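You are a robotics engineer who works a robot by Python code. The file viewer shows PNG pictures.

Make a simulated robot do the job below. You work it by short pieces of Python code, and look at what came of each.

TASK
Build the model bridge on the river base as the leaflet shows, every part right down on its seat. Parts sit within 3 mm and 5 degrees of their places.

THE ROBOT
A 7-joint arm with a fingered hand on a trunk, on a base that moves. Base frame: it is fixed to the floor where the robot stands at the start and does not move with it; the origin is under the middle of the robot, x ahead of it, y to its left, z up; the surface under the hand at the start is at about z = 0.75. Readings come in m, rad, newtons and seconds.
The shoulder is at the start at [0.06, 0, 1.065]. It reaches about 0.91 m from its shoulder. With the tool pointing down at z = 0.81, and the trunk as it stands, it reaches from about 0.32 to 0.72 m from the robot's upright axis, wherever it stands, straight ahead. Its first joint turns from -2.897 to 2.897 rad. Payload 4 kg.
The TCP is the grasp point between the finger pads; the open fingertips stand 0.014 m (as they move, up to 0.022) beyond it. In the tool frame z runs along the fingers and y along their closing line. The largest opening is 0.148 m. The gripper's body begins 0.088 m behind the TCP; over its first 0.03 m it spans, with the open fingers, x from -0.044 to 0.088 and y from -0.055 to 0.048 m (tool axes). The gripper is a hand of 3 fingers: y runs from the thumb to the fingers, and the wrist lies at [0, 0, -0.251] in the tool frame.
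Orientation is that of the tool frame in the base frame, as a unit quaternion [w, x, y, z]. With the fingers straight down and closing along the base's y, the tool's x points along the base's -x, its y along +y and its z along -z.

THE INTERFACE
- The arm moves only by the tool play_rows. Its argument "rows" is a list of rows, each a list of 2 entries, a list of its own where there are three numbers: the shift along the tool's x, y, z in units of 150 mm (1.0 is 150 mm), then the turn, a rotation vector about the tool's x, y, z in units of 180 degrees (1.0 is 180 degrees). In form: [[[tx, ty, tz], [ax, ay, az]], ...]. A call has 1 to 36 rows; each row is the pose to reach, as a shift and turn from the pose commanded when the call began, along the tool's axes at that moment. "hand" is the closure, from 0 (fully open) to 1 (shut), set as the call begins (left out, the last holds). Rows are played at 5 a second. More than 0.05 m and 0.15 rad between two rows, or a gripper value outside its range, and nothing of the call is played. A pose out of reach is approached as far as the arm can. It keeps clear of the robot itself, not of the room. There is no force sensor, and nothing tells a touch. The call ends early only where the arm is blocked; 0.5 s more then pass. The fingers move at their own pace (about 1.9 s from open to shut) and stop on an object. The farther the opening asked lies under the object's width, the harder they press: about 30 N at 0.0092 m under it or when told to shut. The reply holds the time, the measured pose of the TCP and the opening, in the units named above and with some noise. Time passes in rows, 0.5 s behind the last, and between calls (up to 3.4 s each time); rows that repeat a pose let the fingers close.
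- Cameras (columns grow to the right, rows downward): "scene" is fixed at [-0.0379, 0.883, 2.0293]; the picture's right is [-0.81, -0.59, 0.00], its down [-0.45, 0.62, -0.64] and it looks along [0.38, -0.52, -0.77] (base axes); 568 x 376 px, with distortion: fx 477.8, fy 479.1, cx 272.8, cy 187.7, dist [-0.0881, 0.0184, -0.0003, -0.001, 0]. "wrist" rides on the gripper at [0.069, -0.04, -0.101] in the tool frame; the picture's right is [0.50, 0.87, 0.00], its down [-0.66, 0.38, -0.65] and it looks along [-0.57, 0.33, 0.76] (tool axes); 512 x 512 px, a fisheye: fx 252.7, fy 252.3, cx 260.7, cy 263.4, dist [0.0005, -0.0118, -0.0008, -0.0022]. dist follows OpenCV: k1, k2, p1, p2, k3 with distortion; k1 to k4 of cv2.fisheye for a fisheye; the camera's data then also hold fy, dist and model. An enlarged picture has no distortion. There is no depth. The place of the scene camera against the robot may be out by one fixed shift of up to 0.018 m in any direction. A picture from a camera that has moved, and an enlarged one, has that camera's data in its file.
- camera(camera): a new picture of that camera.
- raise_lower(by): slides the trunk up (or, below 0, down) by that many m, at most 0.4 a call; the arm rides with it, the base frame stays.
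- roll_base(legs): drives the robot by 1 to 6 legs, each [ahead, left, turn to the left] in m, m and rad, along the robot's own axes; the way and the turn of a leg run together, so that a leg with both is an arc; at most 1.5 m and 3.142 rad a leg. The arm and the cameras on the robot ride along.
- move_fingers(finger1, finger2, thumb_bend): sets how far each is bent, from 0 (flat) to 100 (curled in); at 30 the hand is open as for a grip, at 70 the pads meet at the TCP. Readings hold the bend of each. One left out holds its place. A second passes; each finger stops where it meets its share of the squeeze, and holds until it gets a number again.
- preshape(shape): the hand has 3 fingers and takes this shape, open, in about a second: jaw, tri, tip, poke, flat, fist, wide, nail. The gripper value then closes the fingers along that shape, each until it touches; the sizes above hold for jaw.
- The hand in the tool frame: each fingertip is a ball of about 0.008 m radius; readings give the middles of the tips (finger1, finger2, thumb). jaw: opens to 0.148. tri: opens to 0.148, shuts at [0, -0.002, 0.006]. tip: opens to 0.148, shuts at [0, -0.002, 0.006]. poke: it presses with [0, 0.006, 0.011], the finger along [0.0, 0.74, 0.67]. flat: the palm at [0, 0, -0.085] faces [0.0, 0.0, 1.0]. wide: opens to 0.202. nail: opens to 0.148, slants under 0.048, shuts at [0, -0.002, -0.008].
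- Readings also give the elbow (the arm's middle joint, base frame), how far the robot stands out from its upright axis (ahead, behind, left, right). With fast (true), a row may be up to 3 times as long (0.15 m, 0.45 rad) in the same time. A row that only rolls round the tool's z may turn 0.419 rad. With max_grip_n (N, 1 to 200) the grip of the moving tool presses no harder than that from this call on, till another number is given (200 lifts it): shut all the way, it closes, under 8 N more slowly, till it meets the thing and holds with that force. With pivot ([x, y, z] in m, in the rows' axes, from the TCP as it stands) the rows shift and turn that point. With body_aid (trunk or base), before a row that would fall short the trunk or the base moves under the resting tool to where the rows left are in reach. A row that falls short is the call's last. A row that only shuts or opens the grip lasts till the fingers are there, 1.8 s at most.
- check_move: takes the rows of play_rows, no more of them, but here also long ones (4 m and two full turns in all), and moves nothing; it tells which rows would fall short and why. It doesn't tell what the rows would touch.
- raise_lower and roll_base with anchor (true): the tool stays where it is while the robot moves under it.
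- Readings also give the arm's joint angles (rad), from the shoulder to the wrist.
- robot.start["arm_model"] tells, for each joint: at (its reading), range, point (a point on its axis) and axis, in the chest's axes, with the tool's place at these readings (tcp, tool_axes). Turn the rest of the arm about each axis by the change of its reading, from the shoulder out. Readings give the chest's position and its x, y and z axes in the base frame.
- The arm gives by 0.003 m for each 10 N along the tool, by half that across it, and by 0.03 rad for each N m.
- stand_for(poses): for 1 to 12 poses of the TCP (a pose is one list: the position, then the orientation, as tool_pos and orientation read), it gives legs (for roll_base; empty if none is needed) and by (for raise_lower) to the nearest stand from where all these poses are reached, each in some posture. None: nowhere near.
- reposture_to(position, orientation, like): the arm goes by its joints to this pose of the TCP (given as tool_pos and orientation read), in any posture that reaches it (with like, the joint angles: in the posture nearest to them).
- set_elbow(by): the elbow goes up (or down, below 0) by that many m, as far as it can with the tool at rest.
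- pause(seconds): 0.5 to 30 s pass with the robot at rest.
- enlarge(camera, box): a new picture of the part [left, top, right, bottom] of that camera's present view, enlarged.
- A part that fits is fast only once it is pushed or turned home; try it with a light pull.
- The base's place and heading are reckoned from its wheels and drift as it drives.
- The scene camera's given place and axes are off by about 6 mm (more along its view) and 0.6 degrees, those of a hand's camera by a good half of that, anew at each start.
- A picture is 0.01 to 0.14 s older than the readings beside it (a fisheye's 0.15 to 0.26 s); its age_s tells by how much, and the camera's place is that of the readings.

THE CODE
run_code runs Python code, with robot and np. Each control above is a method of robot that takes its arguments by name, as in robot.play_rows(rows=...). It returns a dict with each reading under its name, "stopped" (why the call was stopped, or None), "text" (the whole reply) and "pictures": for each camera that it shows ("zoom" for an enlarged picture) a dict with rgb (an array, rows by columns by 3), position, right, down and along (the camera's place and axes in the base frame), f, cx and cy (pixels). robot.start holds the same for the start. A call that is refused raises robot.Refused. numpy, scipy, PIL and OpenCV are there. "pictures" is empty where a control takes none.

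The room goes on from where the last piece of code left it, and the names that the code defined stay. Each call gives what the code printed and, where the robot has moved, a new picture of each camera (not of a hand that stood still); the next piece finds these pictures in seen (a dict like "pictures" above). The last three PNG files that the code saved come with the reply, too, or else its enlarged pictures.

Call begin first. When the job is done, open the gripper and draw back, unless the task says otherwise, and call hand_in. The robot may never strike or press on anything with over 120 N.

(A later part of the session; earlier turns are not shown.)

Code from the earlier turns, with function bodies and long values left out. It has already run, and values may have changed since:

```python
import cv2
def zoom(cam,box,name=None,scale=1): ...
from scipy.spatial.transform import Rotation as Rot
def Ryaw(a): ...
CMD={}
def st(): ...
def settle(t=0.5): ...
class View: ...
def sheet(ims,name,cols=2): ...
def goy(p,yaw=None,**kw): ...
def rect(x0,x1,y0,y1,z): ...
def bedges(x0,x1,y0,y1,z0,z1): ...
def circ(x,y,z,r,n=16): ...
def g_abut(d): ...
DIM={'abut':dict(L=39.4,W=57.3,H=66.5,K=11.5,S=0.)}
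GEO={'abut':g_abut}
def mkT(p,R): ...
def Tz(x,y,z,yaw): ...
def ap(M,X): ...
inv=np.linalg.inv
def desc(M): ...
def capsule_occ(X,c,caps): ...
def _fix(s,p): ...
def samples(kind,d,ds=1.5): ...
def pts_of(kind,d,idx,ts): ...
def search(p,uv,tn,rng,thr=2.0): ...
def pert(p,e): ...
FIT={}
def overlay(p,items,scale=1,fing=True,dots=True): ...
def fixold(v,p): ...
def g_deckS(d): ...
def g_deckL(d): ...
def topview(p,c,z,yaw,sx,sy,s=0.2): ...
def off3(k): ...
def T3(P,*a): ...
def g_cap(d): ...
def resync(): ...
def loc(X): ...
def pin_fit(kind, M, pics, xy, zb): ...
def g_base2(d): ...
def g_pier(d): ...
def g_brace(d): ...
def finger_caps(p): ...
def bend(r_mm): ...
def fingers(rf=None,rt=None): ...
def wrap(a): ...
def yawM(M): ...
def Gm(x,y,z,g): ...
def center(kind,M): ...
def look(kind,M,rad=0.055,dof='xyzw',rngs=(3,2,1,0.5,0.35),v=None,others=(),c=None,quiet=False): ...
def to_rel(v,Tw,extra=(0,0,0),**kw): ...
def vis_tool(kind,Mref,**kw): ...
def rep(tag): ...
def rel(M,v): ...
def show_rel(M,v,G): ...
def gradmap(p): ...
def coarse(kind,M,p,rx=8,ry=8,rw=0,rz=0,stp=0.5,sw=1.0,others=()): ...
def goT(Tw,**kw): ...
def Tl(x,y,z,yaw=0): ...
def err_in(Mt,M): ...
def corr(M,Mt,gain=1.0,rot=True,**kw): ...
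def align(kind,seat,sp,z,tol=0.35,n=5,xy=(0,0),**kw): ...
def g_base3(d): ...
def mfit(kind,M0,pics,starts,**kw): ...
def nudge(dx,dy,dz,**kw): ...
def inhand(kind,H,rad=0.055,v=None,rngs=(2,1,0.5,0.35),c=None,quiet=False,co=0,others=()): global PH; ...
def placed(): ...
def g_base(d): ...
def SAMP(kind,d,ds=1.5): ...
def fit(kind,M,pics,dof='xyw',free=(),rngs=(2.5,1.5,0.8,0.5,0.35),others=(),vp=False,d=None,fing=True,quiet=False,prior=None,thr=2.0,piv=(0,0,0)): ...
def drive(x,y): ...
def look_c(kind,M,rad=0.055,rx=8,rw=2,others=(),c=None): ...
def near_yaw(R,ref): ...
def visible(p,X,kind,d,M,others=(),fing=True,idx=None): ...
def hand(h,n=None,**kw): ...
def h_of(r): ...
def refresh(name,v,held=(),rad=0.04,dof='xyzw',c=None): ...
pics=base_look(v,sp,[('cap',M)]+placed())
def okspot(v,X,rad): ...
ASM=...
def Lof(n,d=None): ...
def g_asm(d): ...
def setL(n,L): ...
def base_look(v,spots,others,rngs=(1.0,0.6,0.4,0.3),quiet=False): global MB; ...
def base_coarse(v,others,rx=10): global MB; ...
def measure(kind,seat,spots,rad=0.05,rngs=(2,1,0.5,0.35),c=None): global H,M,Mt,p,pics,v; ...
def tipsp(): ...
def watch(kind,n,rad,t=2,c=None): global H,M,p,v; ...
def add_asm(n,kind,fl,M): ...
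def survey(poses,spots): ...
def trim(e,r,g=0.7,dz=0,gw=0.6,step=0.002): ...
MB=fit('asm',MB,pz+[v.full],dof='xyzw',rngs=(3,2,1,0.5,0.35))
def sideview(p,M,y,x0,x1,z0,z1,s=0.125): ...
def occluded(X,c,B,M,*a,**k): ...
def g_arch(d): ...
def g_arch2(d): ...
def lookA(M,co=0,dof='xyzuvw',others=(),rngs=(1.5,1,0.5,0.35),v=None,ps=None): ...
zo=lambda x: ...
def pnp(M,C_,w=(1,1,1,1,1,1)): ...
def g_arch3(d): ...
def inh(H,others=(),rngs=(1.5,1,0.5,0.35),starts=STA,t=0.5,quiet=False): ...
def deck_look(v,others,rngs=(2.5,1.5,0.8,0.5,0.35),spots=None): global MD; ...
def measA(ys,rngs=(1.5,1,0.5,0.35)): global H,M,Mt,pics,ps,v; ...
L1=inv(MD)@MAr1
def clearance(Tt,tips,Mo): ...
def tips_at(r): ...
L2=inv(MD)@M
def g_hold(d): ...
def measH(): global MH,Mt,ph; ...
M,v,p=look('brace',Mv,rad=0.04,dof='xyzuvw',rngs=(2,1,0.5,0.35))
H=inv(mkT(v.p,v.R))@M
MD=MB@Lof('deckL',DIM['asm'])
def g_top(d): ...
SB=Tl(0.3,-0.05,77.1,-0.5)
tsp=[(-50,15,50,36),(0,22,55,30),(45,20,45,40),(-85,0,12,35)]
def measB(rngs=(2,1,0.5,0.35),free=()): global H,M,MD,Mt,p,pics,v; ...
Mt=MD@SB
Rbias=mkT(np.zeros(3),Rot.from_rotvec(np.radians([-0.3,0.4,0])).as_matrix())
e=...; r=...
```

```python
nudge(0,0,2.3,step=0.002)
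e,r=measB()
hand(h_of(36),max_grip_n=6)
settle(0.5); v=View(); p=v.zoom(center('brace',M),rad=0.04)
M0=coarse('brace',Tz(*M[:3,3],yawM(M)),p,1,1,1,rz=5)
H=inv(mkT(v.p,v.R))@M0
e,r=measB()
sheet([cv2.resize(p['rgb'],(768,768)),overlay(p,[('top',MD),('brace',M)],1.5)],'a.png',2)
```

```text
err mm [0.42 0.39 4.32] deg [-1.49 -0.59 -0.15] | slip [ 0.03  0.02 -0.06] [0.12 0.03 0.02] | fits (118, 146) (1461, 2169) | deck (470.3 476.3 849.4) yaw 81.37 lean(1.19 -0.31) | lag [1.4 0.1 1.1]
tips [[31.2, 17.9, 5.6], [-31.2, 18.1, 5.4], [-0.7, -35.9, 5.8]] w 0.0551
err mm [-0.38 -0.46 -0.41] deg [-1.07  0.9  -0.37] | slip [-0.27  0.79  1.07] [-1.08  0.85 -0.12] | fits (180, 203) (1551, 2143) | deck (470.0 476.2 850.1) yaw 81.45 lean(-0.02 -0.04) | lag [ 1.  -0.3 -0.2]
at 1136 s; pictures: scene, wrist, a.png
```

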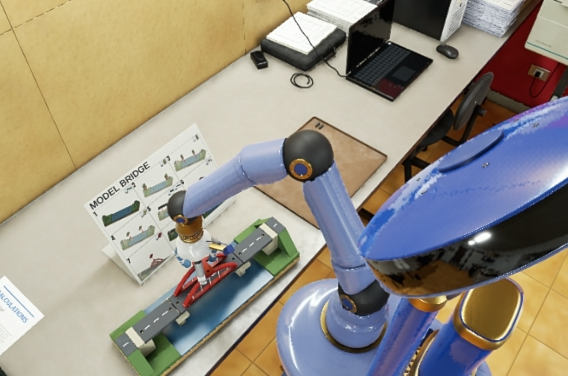

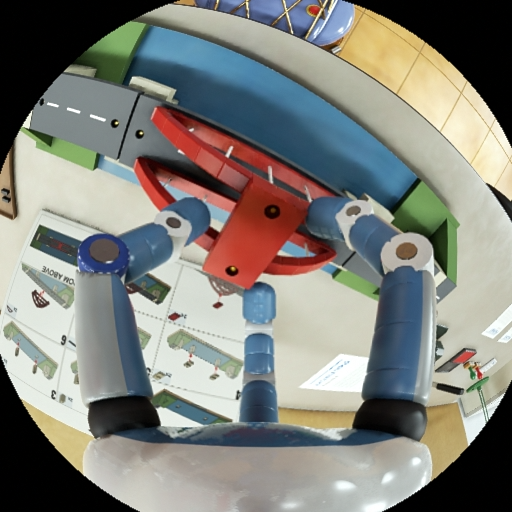

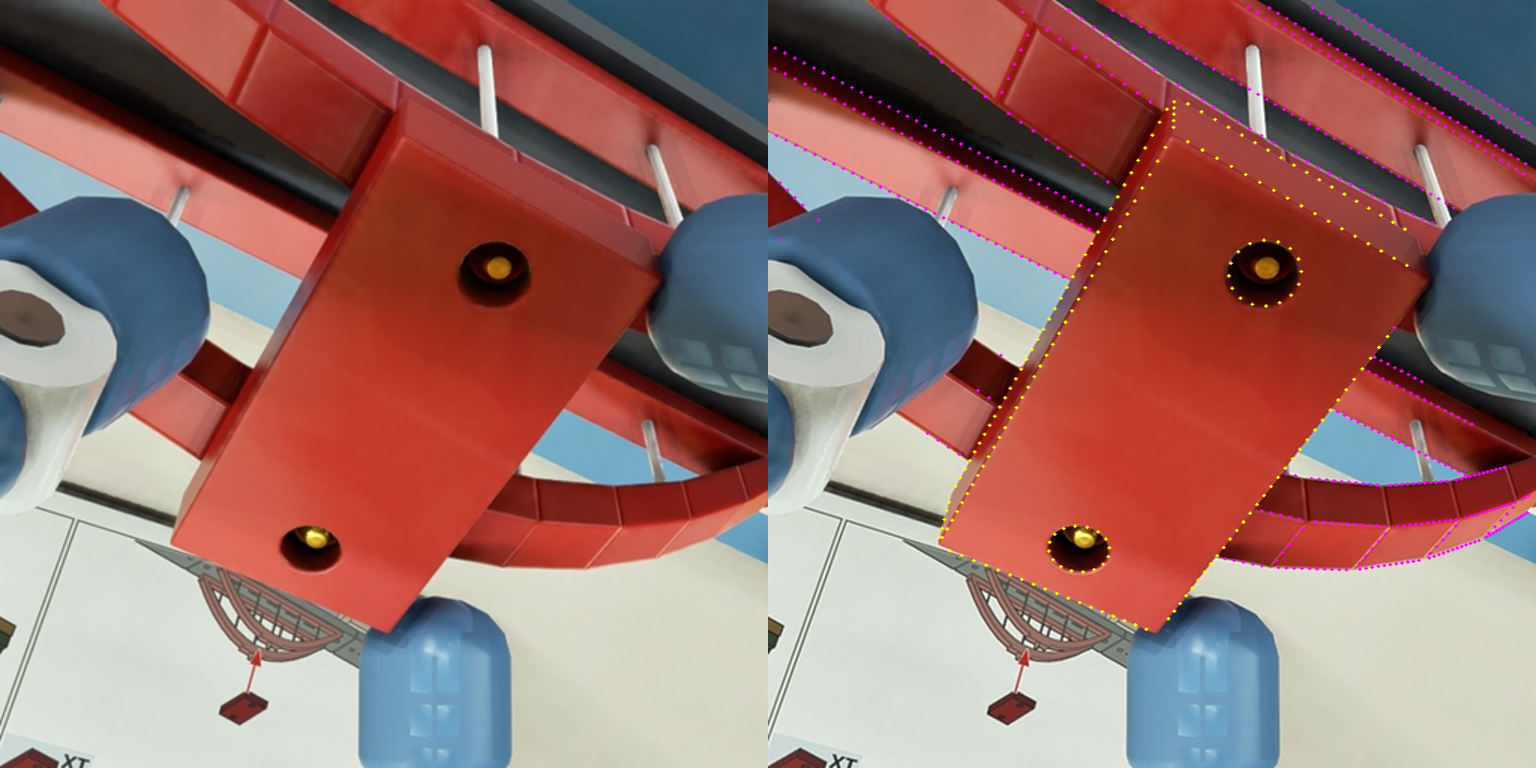

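```python
Mt=Tz(*Mt[:3,3],yawM(Mt))
nudge(0,0,50,step=0.006)
goT(mkT(CMD['p'],Ryaw(-9)))
hand(0,max_grip_n=30)
LB=inv(MD)@M; print('brace in deck',desc(LB))
spots=[(-215,0,100,38),(-165,0,108,36),(-110,10,96,36),(-55,0,130,42),(0,0,175,36),(55,0,130,42),(110,10,96,36),(165,0,108,36),(215,0,100,38)]
allz=[]; vs=[]
for lx,ly,z,y in [(-190,-20,0.99,-39),(-60,-10,1.01,-39),(60,-10,1.01,-39),(180,-20,0.99,-39)]:
    X=ap(MB,np.array([lx,ly,0])/1000); goy((X[0],X[1],max(z,1.0)),y); goy(CMD['p']); settle(); v=View(); zs=[]
    for s in spots:
        X=ap(MB,np.array(s[:3])/1000)
        if okspot(v,X,s[3]/1000): zs.append(v.zoom(X,rad=s[3]/1000))
    vs.append((v,zs)); print(lx,len(zs))
sheet([cv2.resize(v.full['rgb'],(768,768),interpolation=cv2.INTER_CUBIC) for v,_ in vs],'a.png',2)
```

```text
tips [[70.5, 41.1, 5.4], [-70.8, 41.1, 5.9], [0.1, -81.7, 6.2]] w 0.1479
brace in deck (-0.1 -0.5 76.7) yaw -0.88 lean(0.91 1.06)
-190 5
-60 8
60 8
180 6
at 1152 s; pictures: scene, wrist, a.png
```

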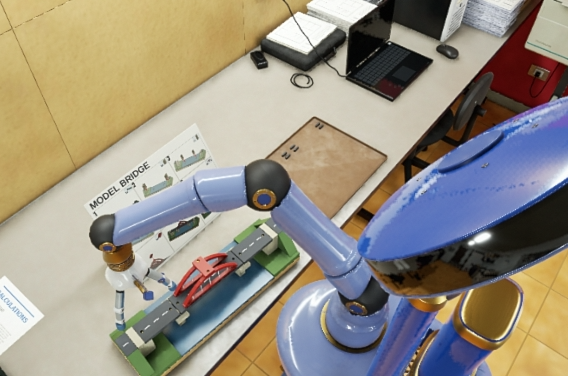

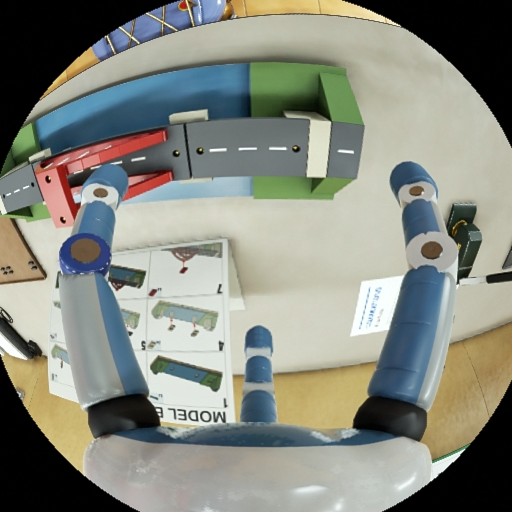

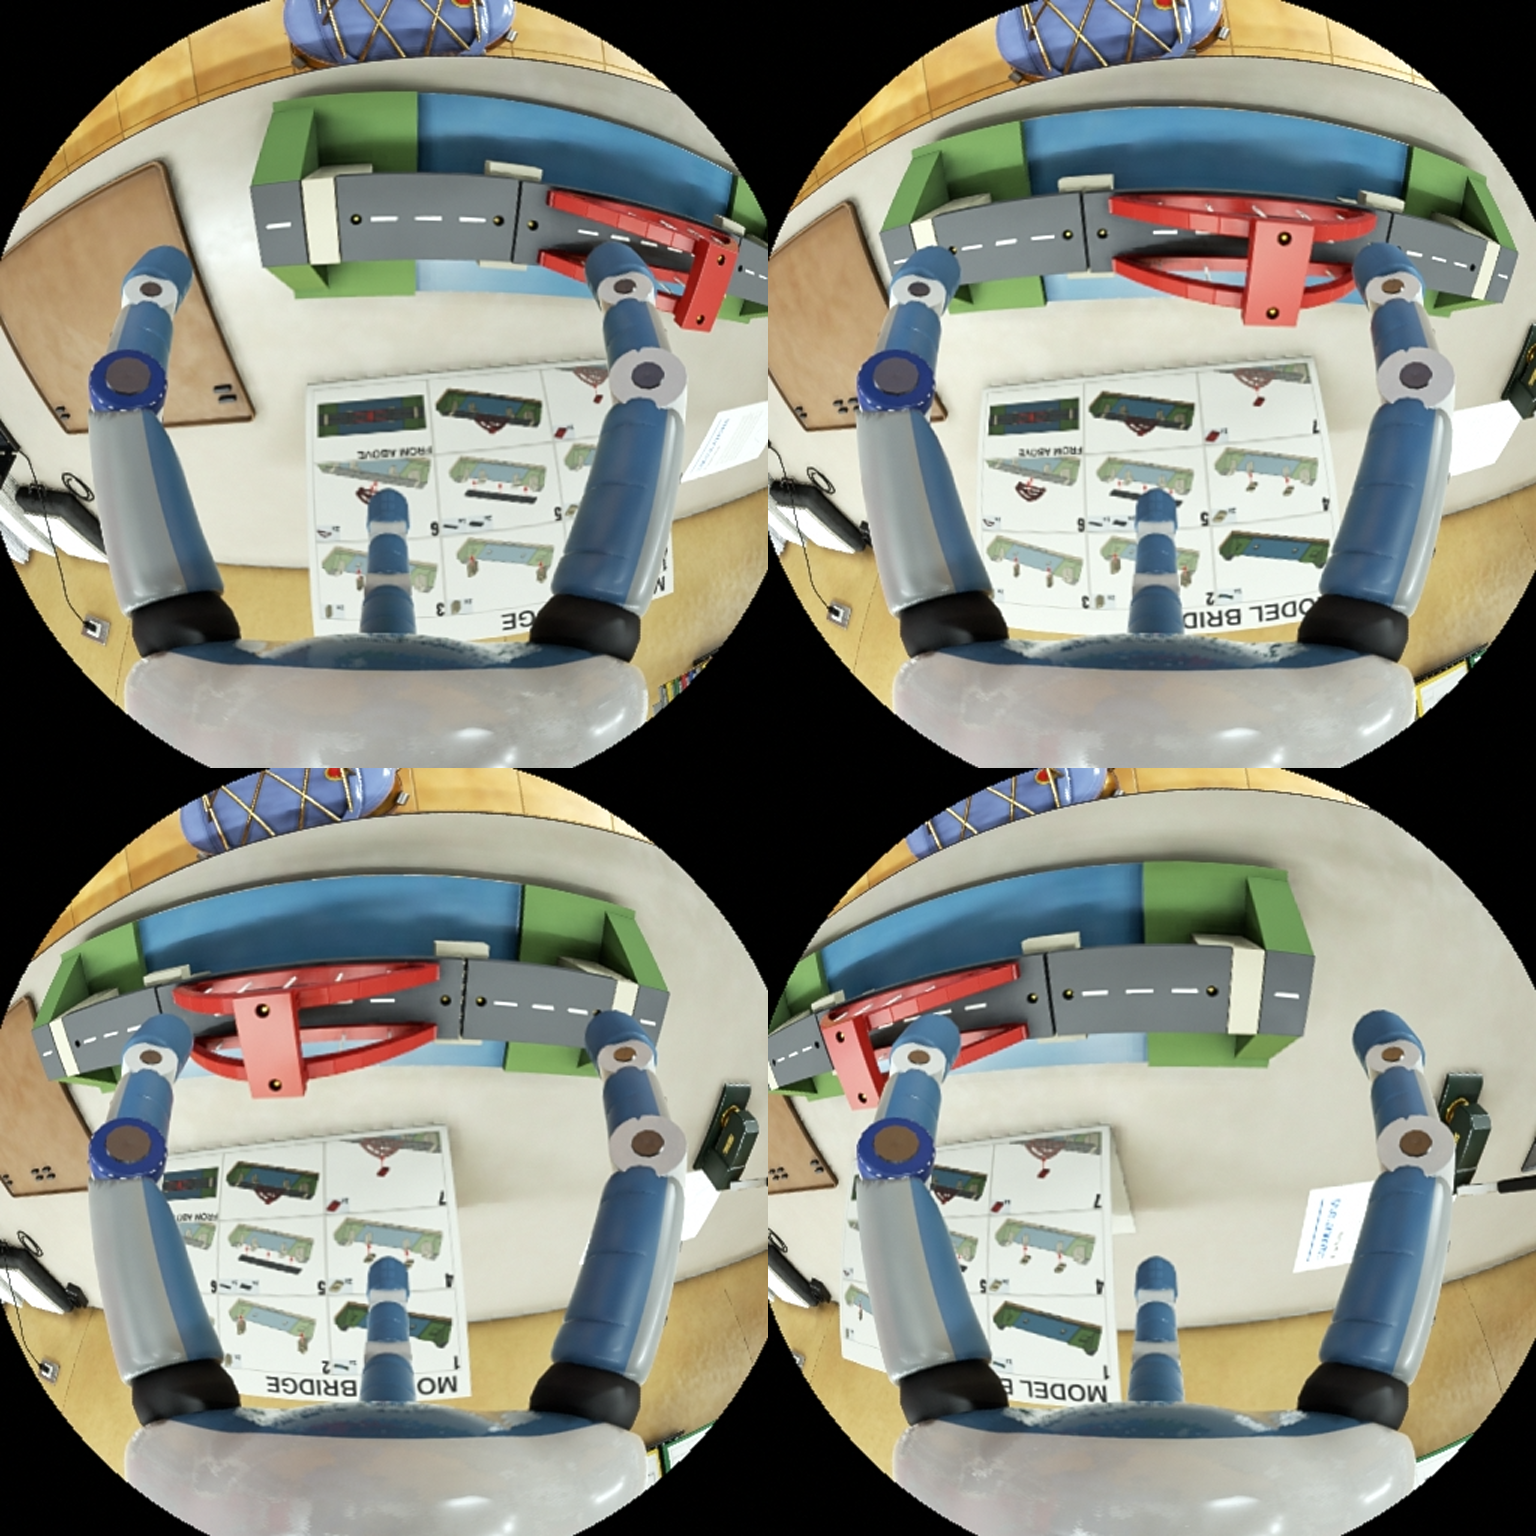

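```python
import time; t0=time.time()
allp=[q for v_,zs in vs for q in zs]+[v_.full for v_,_ in vs]
oth=[('arch',MD@L1),('arch',MD@L2),('brace',MD@LB)]
MBf=fit('asm',Tz(*MB[:3,3],yawM(MB)),allp,dof='xyzw',rngs=(3,2,1),others=oth,vp=True)
psf=FIT['ps']
free=[n+c for n in ['deckL','deckSR','deckSL','capR','capL','abutR','abutL'] for c in 'xyzw']
MBf=fit('asm',MBf,psf,dof='xyzuvw',rngs=(0.8,0.5),others=oth,vp=True,free=free,quiet=True); dF=FIT['d']; psf=FIT['ps']
print(desc(MBf),FIT['inl'],FIT['nvis'])
for n in ASM: print(n,[round(float(dF[n+c]),2) for c in 'xyzw'])
MDf=MBf@Lof('deckL',dF)
Ms={}
for n,k,L in [('arch far','arch',L1),('arch near','arch',L2),('brace','brace',LB)]:
    o=[(k2,MDf@L2_) for n2,k2,L2_ in [('arch far','arch',L1),('arch near','arch',L2),('brace','brace',LB)] if n2!=n]+[('deckL',MDf)]
    Mq=fit(k,MDf@L,psf,dof='xyzuvw',rngs=(1.5,1,0.5,0.35),others=o,quiet=True); Ms[n]=Mq
    print(n,desc(inv(MBf)@Mq),FIT['inl'],FIT['nvis'])
print(time.time()-t0)
```

```text
asm (471.0 476.2 752.9) yaw 81.30 lean(0.00 0.00) | pts 23043/24541 inl 8928 med 0.212 sd [0.2  0.21 0.2  0.03] {}
(471.0 476.1 753.0) yaw 81.33 lean(-0.04 -0.05) 11670 24438
abutR [-223.8, -0.59, 29.76, 0.08]
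abutL [225.26, -0.75, 29.12, -0.02]
pierR [-109.45, -0.64, 20.07, 0.0]
pierL [109.76, -0.43, 20.16, 0.0]
capR [-109.54, 0.11, 82.24, -1.39]
capL [110.88, 0.22, 81.85, 0.84]
deckSR [-167.51, -0.06, 95.29, 0.38]
deckSL [168.52, -0.71, 95.37, -0.26]
deckL [0.78, -0.63, 95.73, -0.01]
arch far (0.9 -21.6 108.5) yaw -0.10 lean(0.45 -0.14) 2403 4729
arch near (1.4 20.5 108.8) yaw -0.08 lean(0.47 0.04) 3271 8016
brace (0.5 -0.6 173.6) yaw -0.48 lean(0.57 -0.33) 851 1919
40.10432171821594
at 1152 s; pictures: none, as the robot has not moved
```

```python
MD=MDf.copy(); MB=MBf.copy(); DIM['asm']=dict(dF)
hand(h_of(24))
def at(lx,ly,z,**k):
    X=ap(MD,np.array([lx,ly,0])/1000); goy((X[0],X[1],z),-39,**k)
def snap(s,rad):
    q=v.zoom(ap(MD,np.array(s)/1000),rad=rad); return np.ascontiguousarray(cv2.resize(q['rgb'],(640,640),interpolation=cv2.INTER_CUBIC)[::-1,::-1])
ims=[]
at(150,125,1.0); at(150,125,0.86,step=0.015); goy(CMD['p']); settle(); v=View()
ims+=[snap((205,29,0),0.03),snap((100,29,2),0.025)]
at(38,125,0.86,step=0.015); goy(CMD['p']); settle(); v=View()
imA=snap((80,26,8),0.022)
at(38,125,0.915,step=0.015); goy(CMD['p']); settle(); v=View()
imB=snap((0,26,77),0.02)
at(-38,125,0.915,step=0.015); goy(CMD['p']); settle(); v=View()
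imB2=snap((0,26,77),0.02)
at(-38,125,0.86,step=0.015); goy(CMD['p']); settle(); v=View()
imC=snap((-80,26,8),0.022)
sheet([ims[0],imA,imB,imB2,imC,ims[1]],'a.png',2)
st()
```

```text
tips [[20.3, 11.6, 5.8], [-20.4, 12.1, 6.2], [0.0, -22.8, 5.8]] w 0.0305
tool [0.3432 0.4581 0.8587] yaw -39.15 tilt 0.20 err mm [ 0.93  0.16 -1.28] rot [ 0.19 -0.06 -0.15] read [0.3428, 0.4575, 0.86] q [0.087, 0.353, 0.421, 2.492, -0.419, 0.353, -0.159] w 0.0305 [62.0, 62.0, 62.0]
at 1172 s; pictures: scene, wrist, a.png
```

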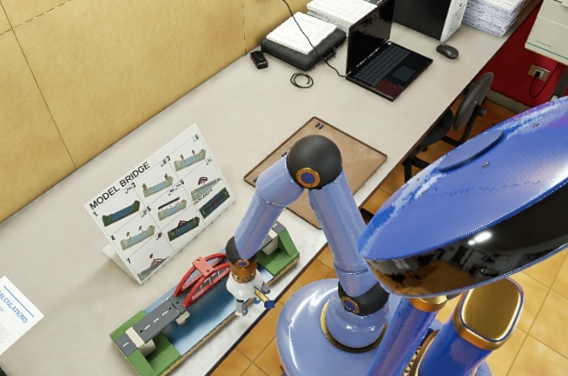

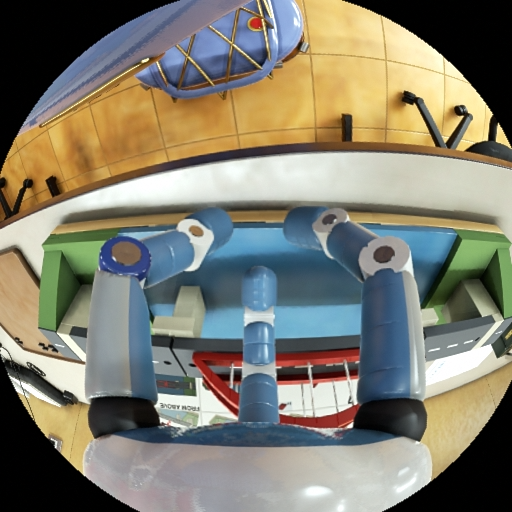

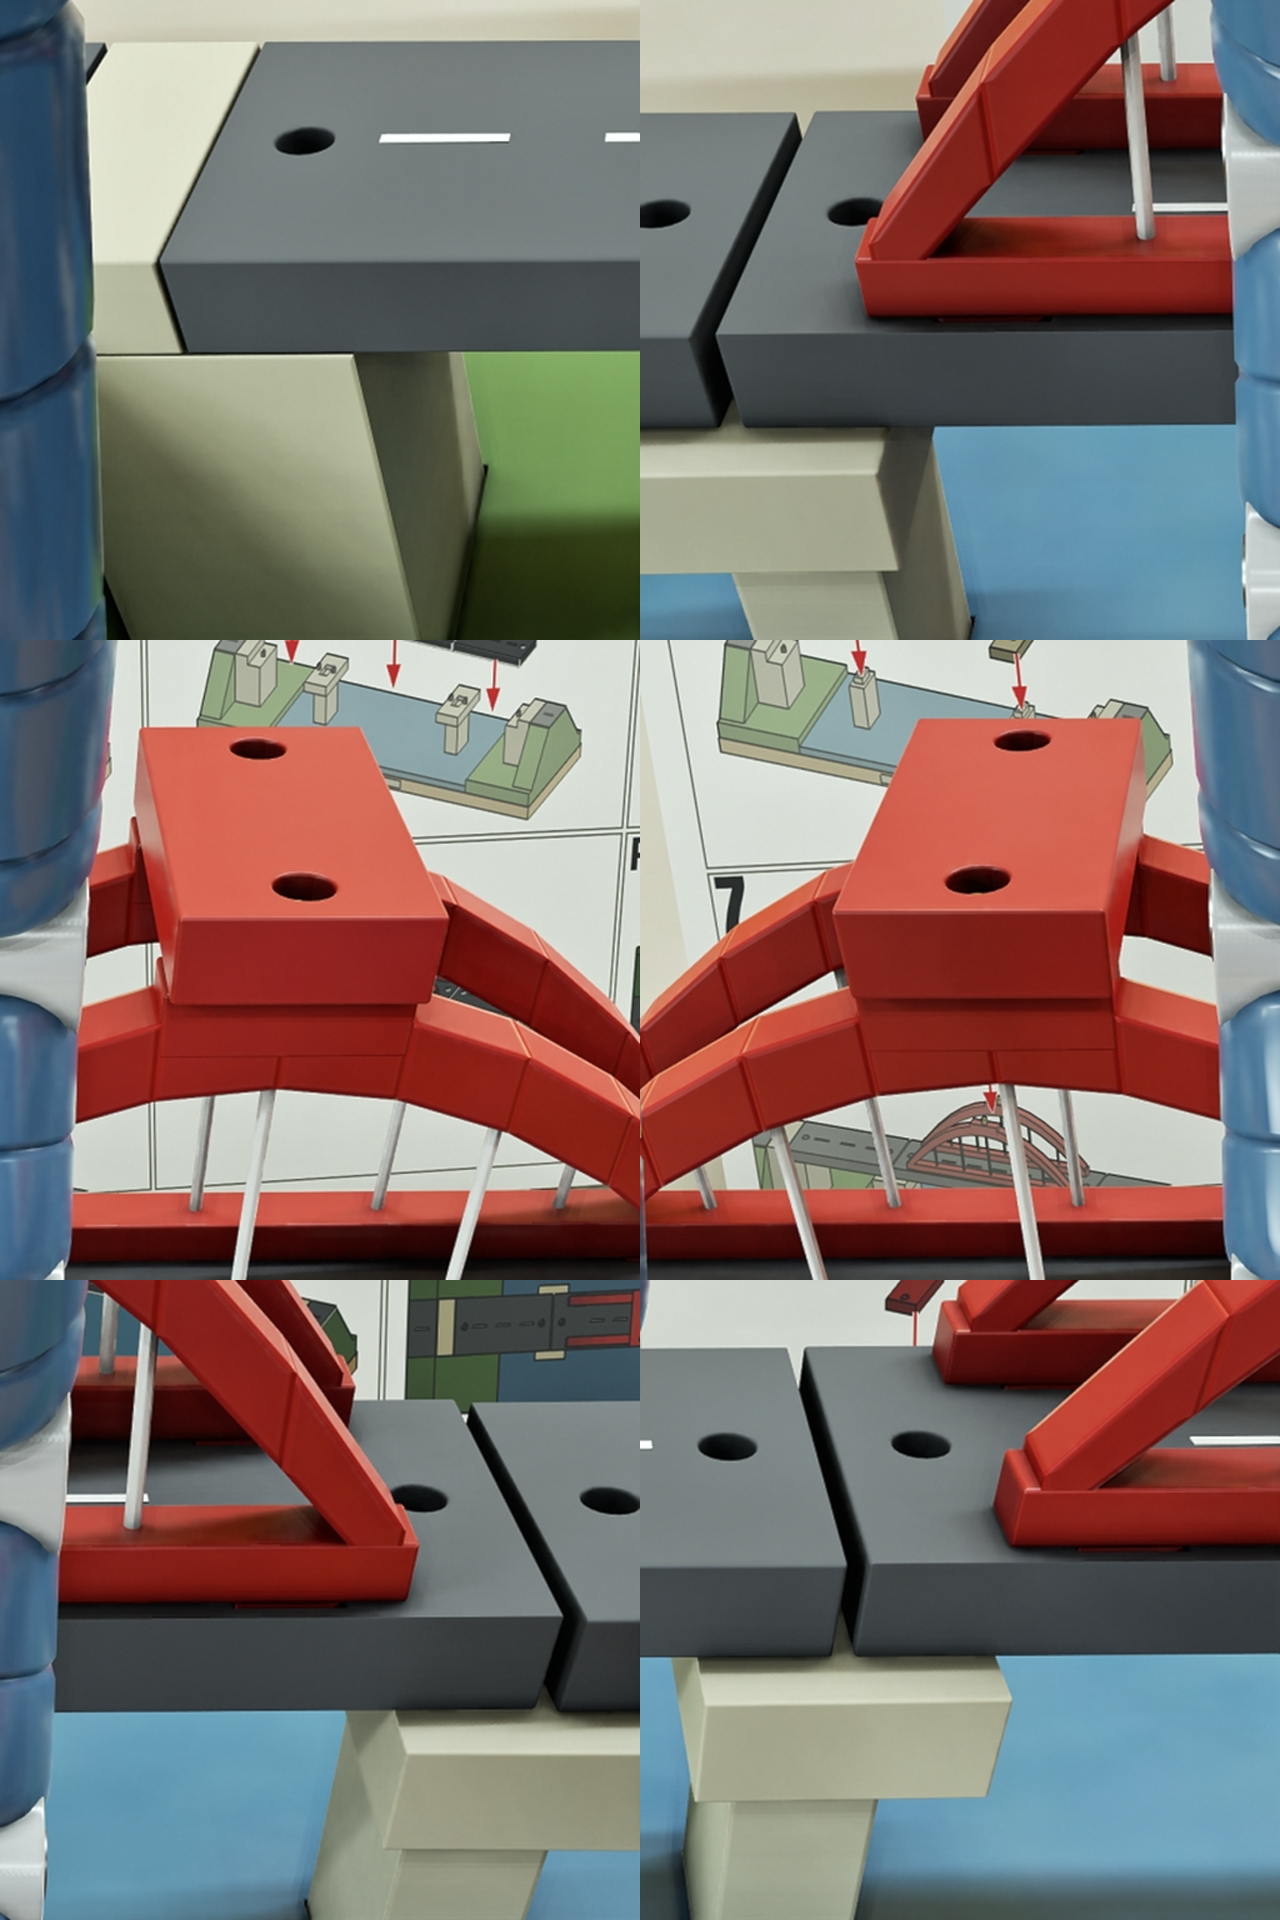

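```python
goy((CMD['p'][0],CMD['p'][1],1.03),-39,step=0.02)
hand(0)
goy((0.40,0.36,1.06),-39)
drive(-0.05,0.0); settle(2.0); st()
now=robot.camera(camera='scene')['pictures']['scene']['rgb']; first=robot.start['pictures']['scene']['rgb']
sheet([cv2.resize(first,(852,564),interpolation=cv2.INTER_CUBIC),cv2.resize(now,(852,564),interpolation=cv2.INTER_CUBIC)],'a.png',2)
zf=zoom('scene',(95,195,315,376),'b.png',2)
```

```text
tips [[70.9, 41.6, 5.0], [-71.0, 41.2, 6.0], [-0.2, -81.7, 6.5]] w 0.1474
robot [-0.0562, -0.0095, 0.012] tool [ 0.3287 -0.0204  1.0619] -39.59693198661208
tool [ 0.3287 -0.0201  1.0615] yaw -39.65 tilt 0.07 err mm [ 0.07  0.23 -0.42] rot [-0.07  0.01 -0.06] read [0.3288, -0.0204, 1.0623] q [0.429, -0.051, 0.372, 2.119, 0.023, 1.068, -0.934] w 0.1474 [30.0, 30.0, 30.0]
at 1184 s; pictures: scene, wrist, a.png, b.png
```

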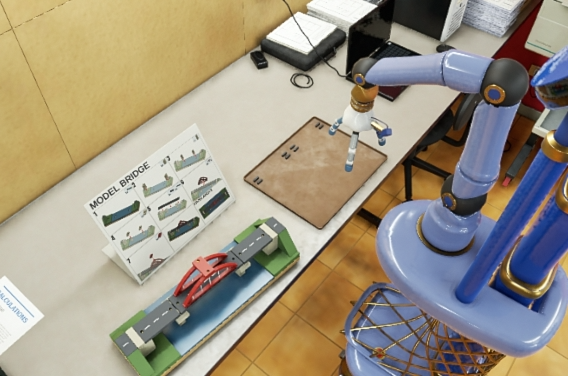

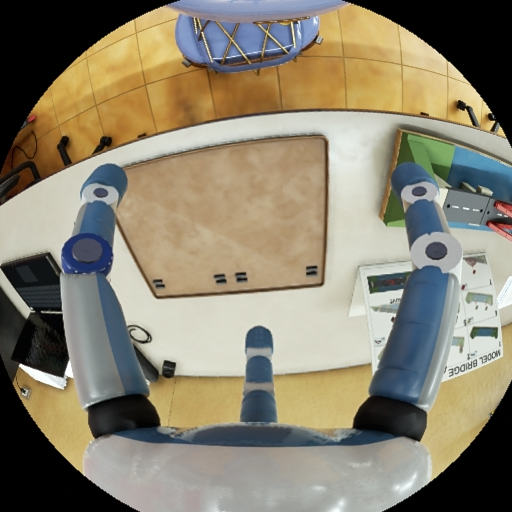

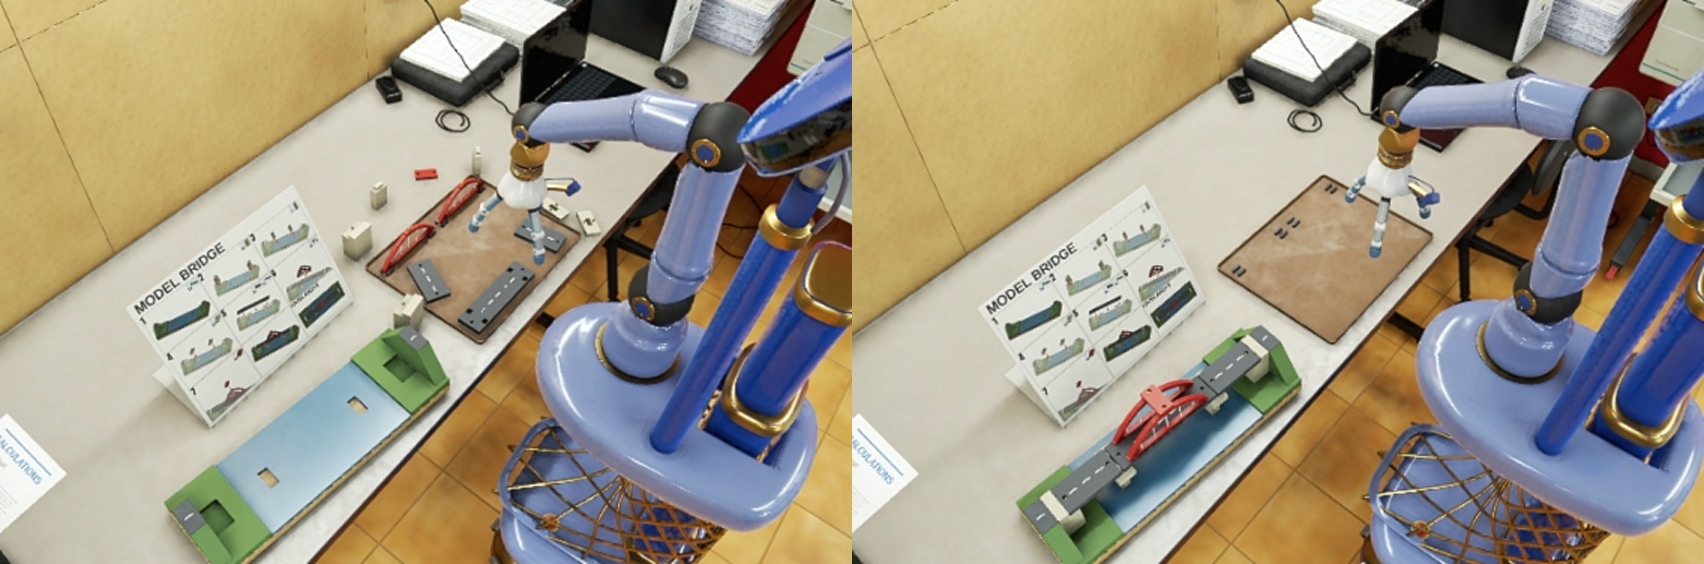

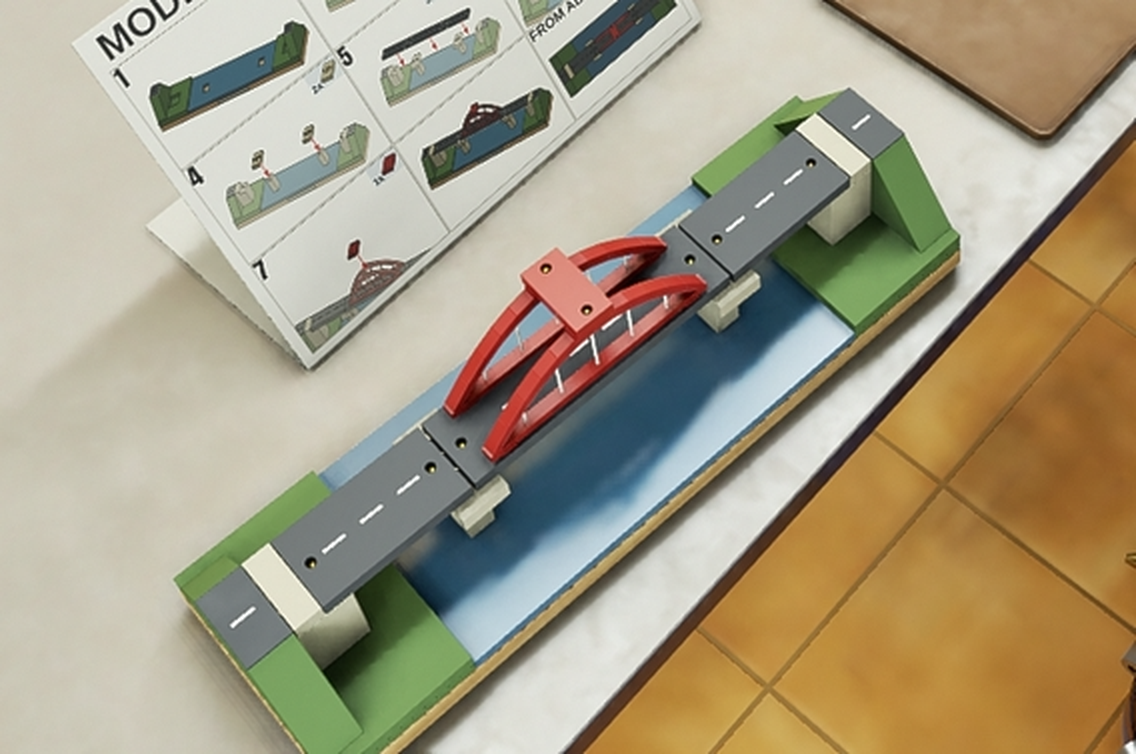

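Request:
hand_in()

```text
Handed in.
```

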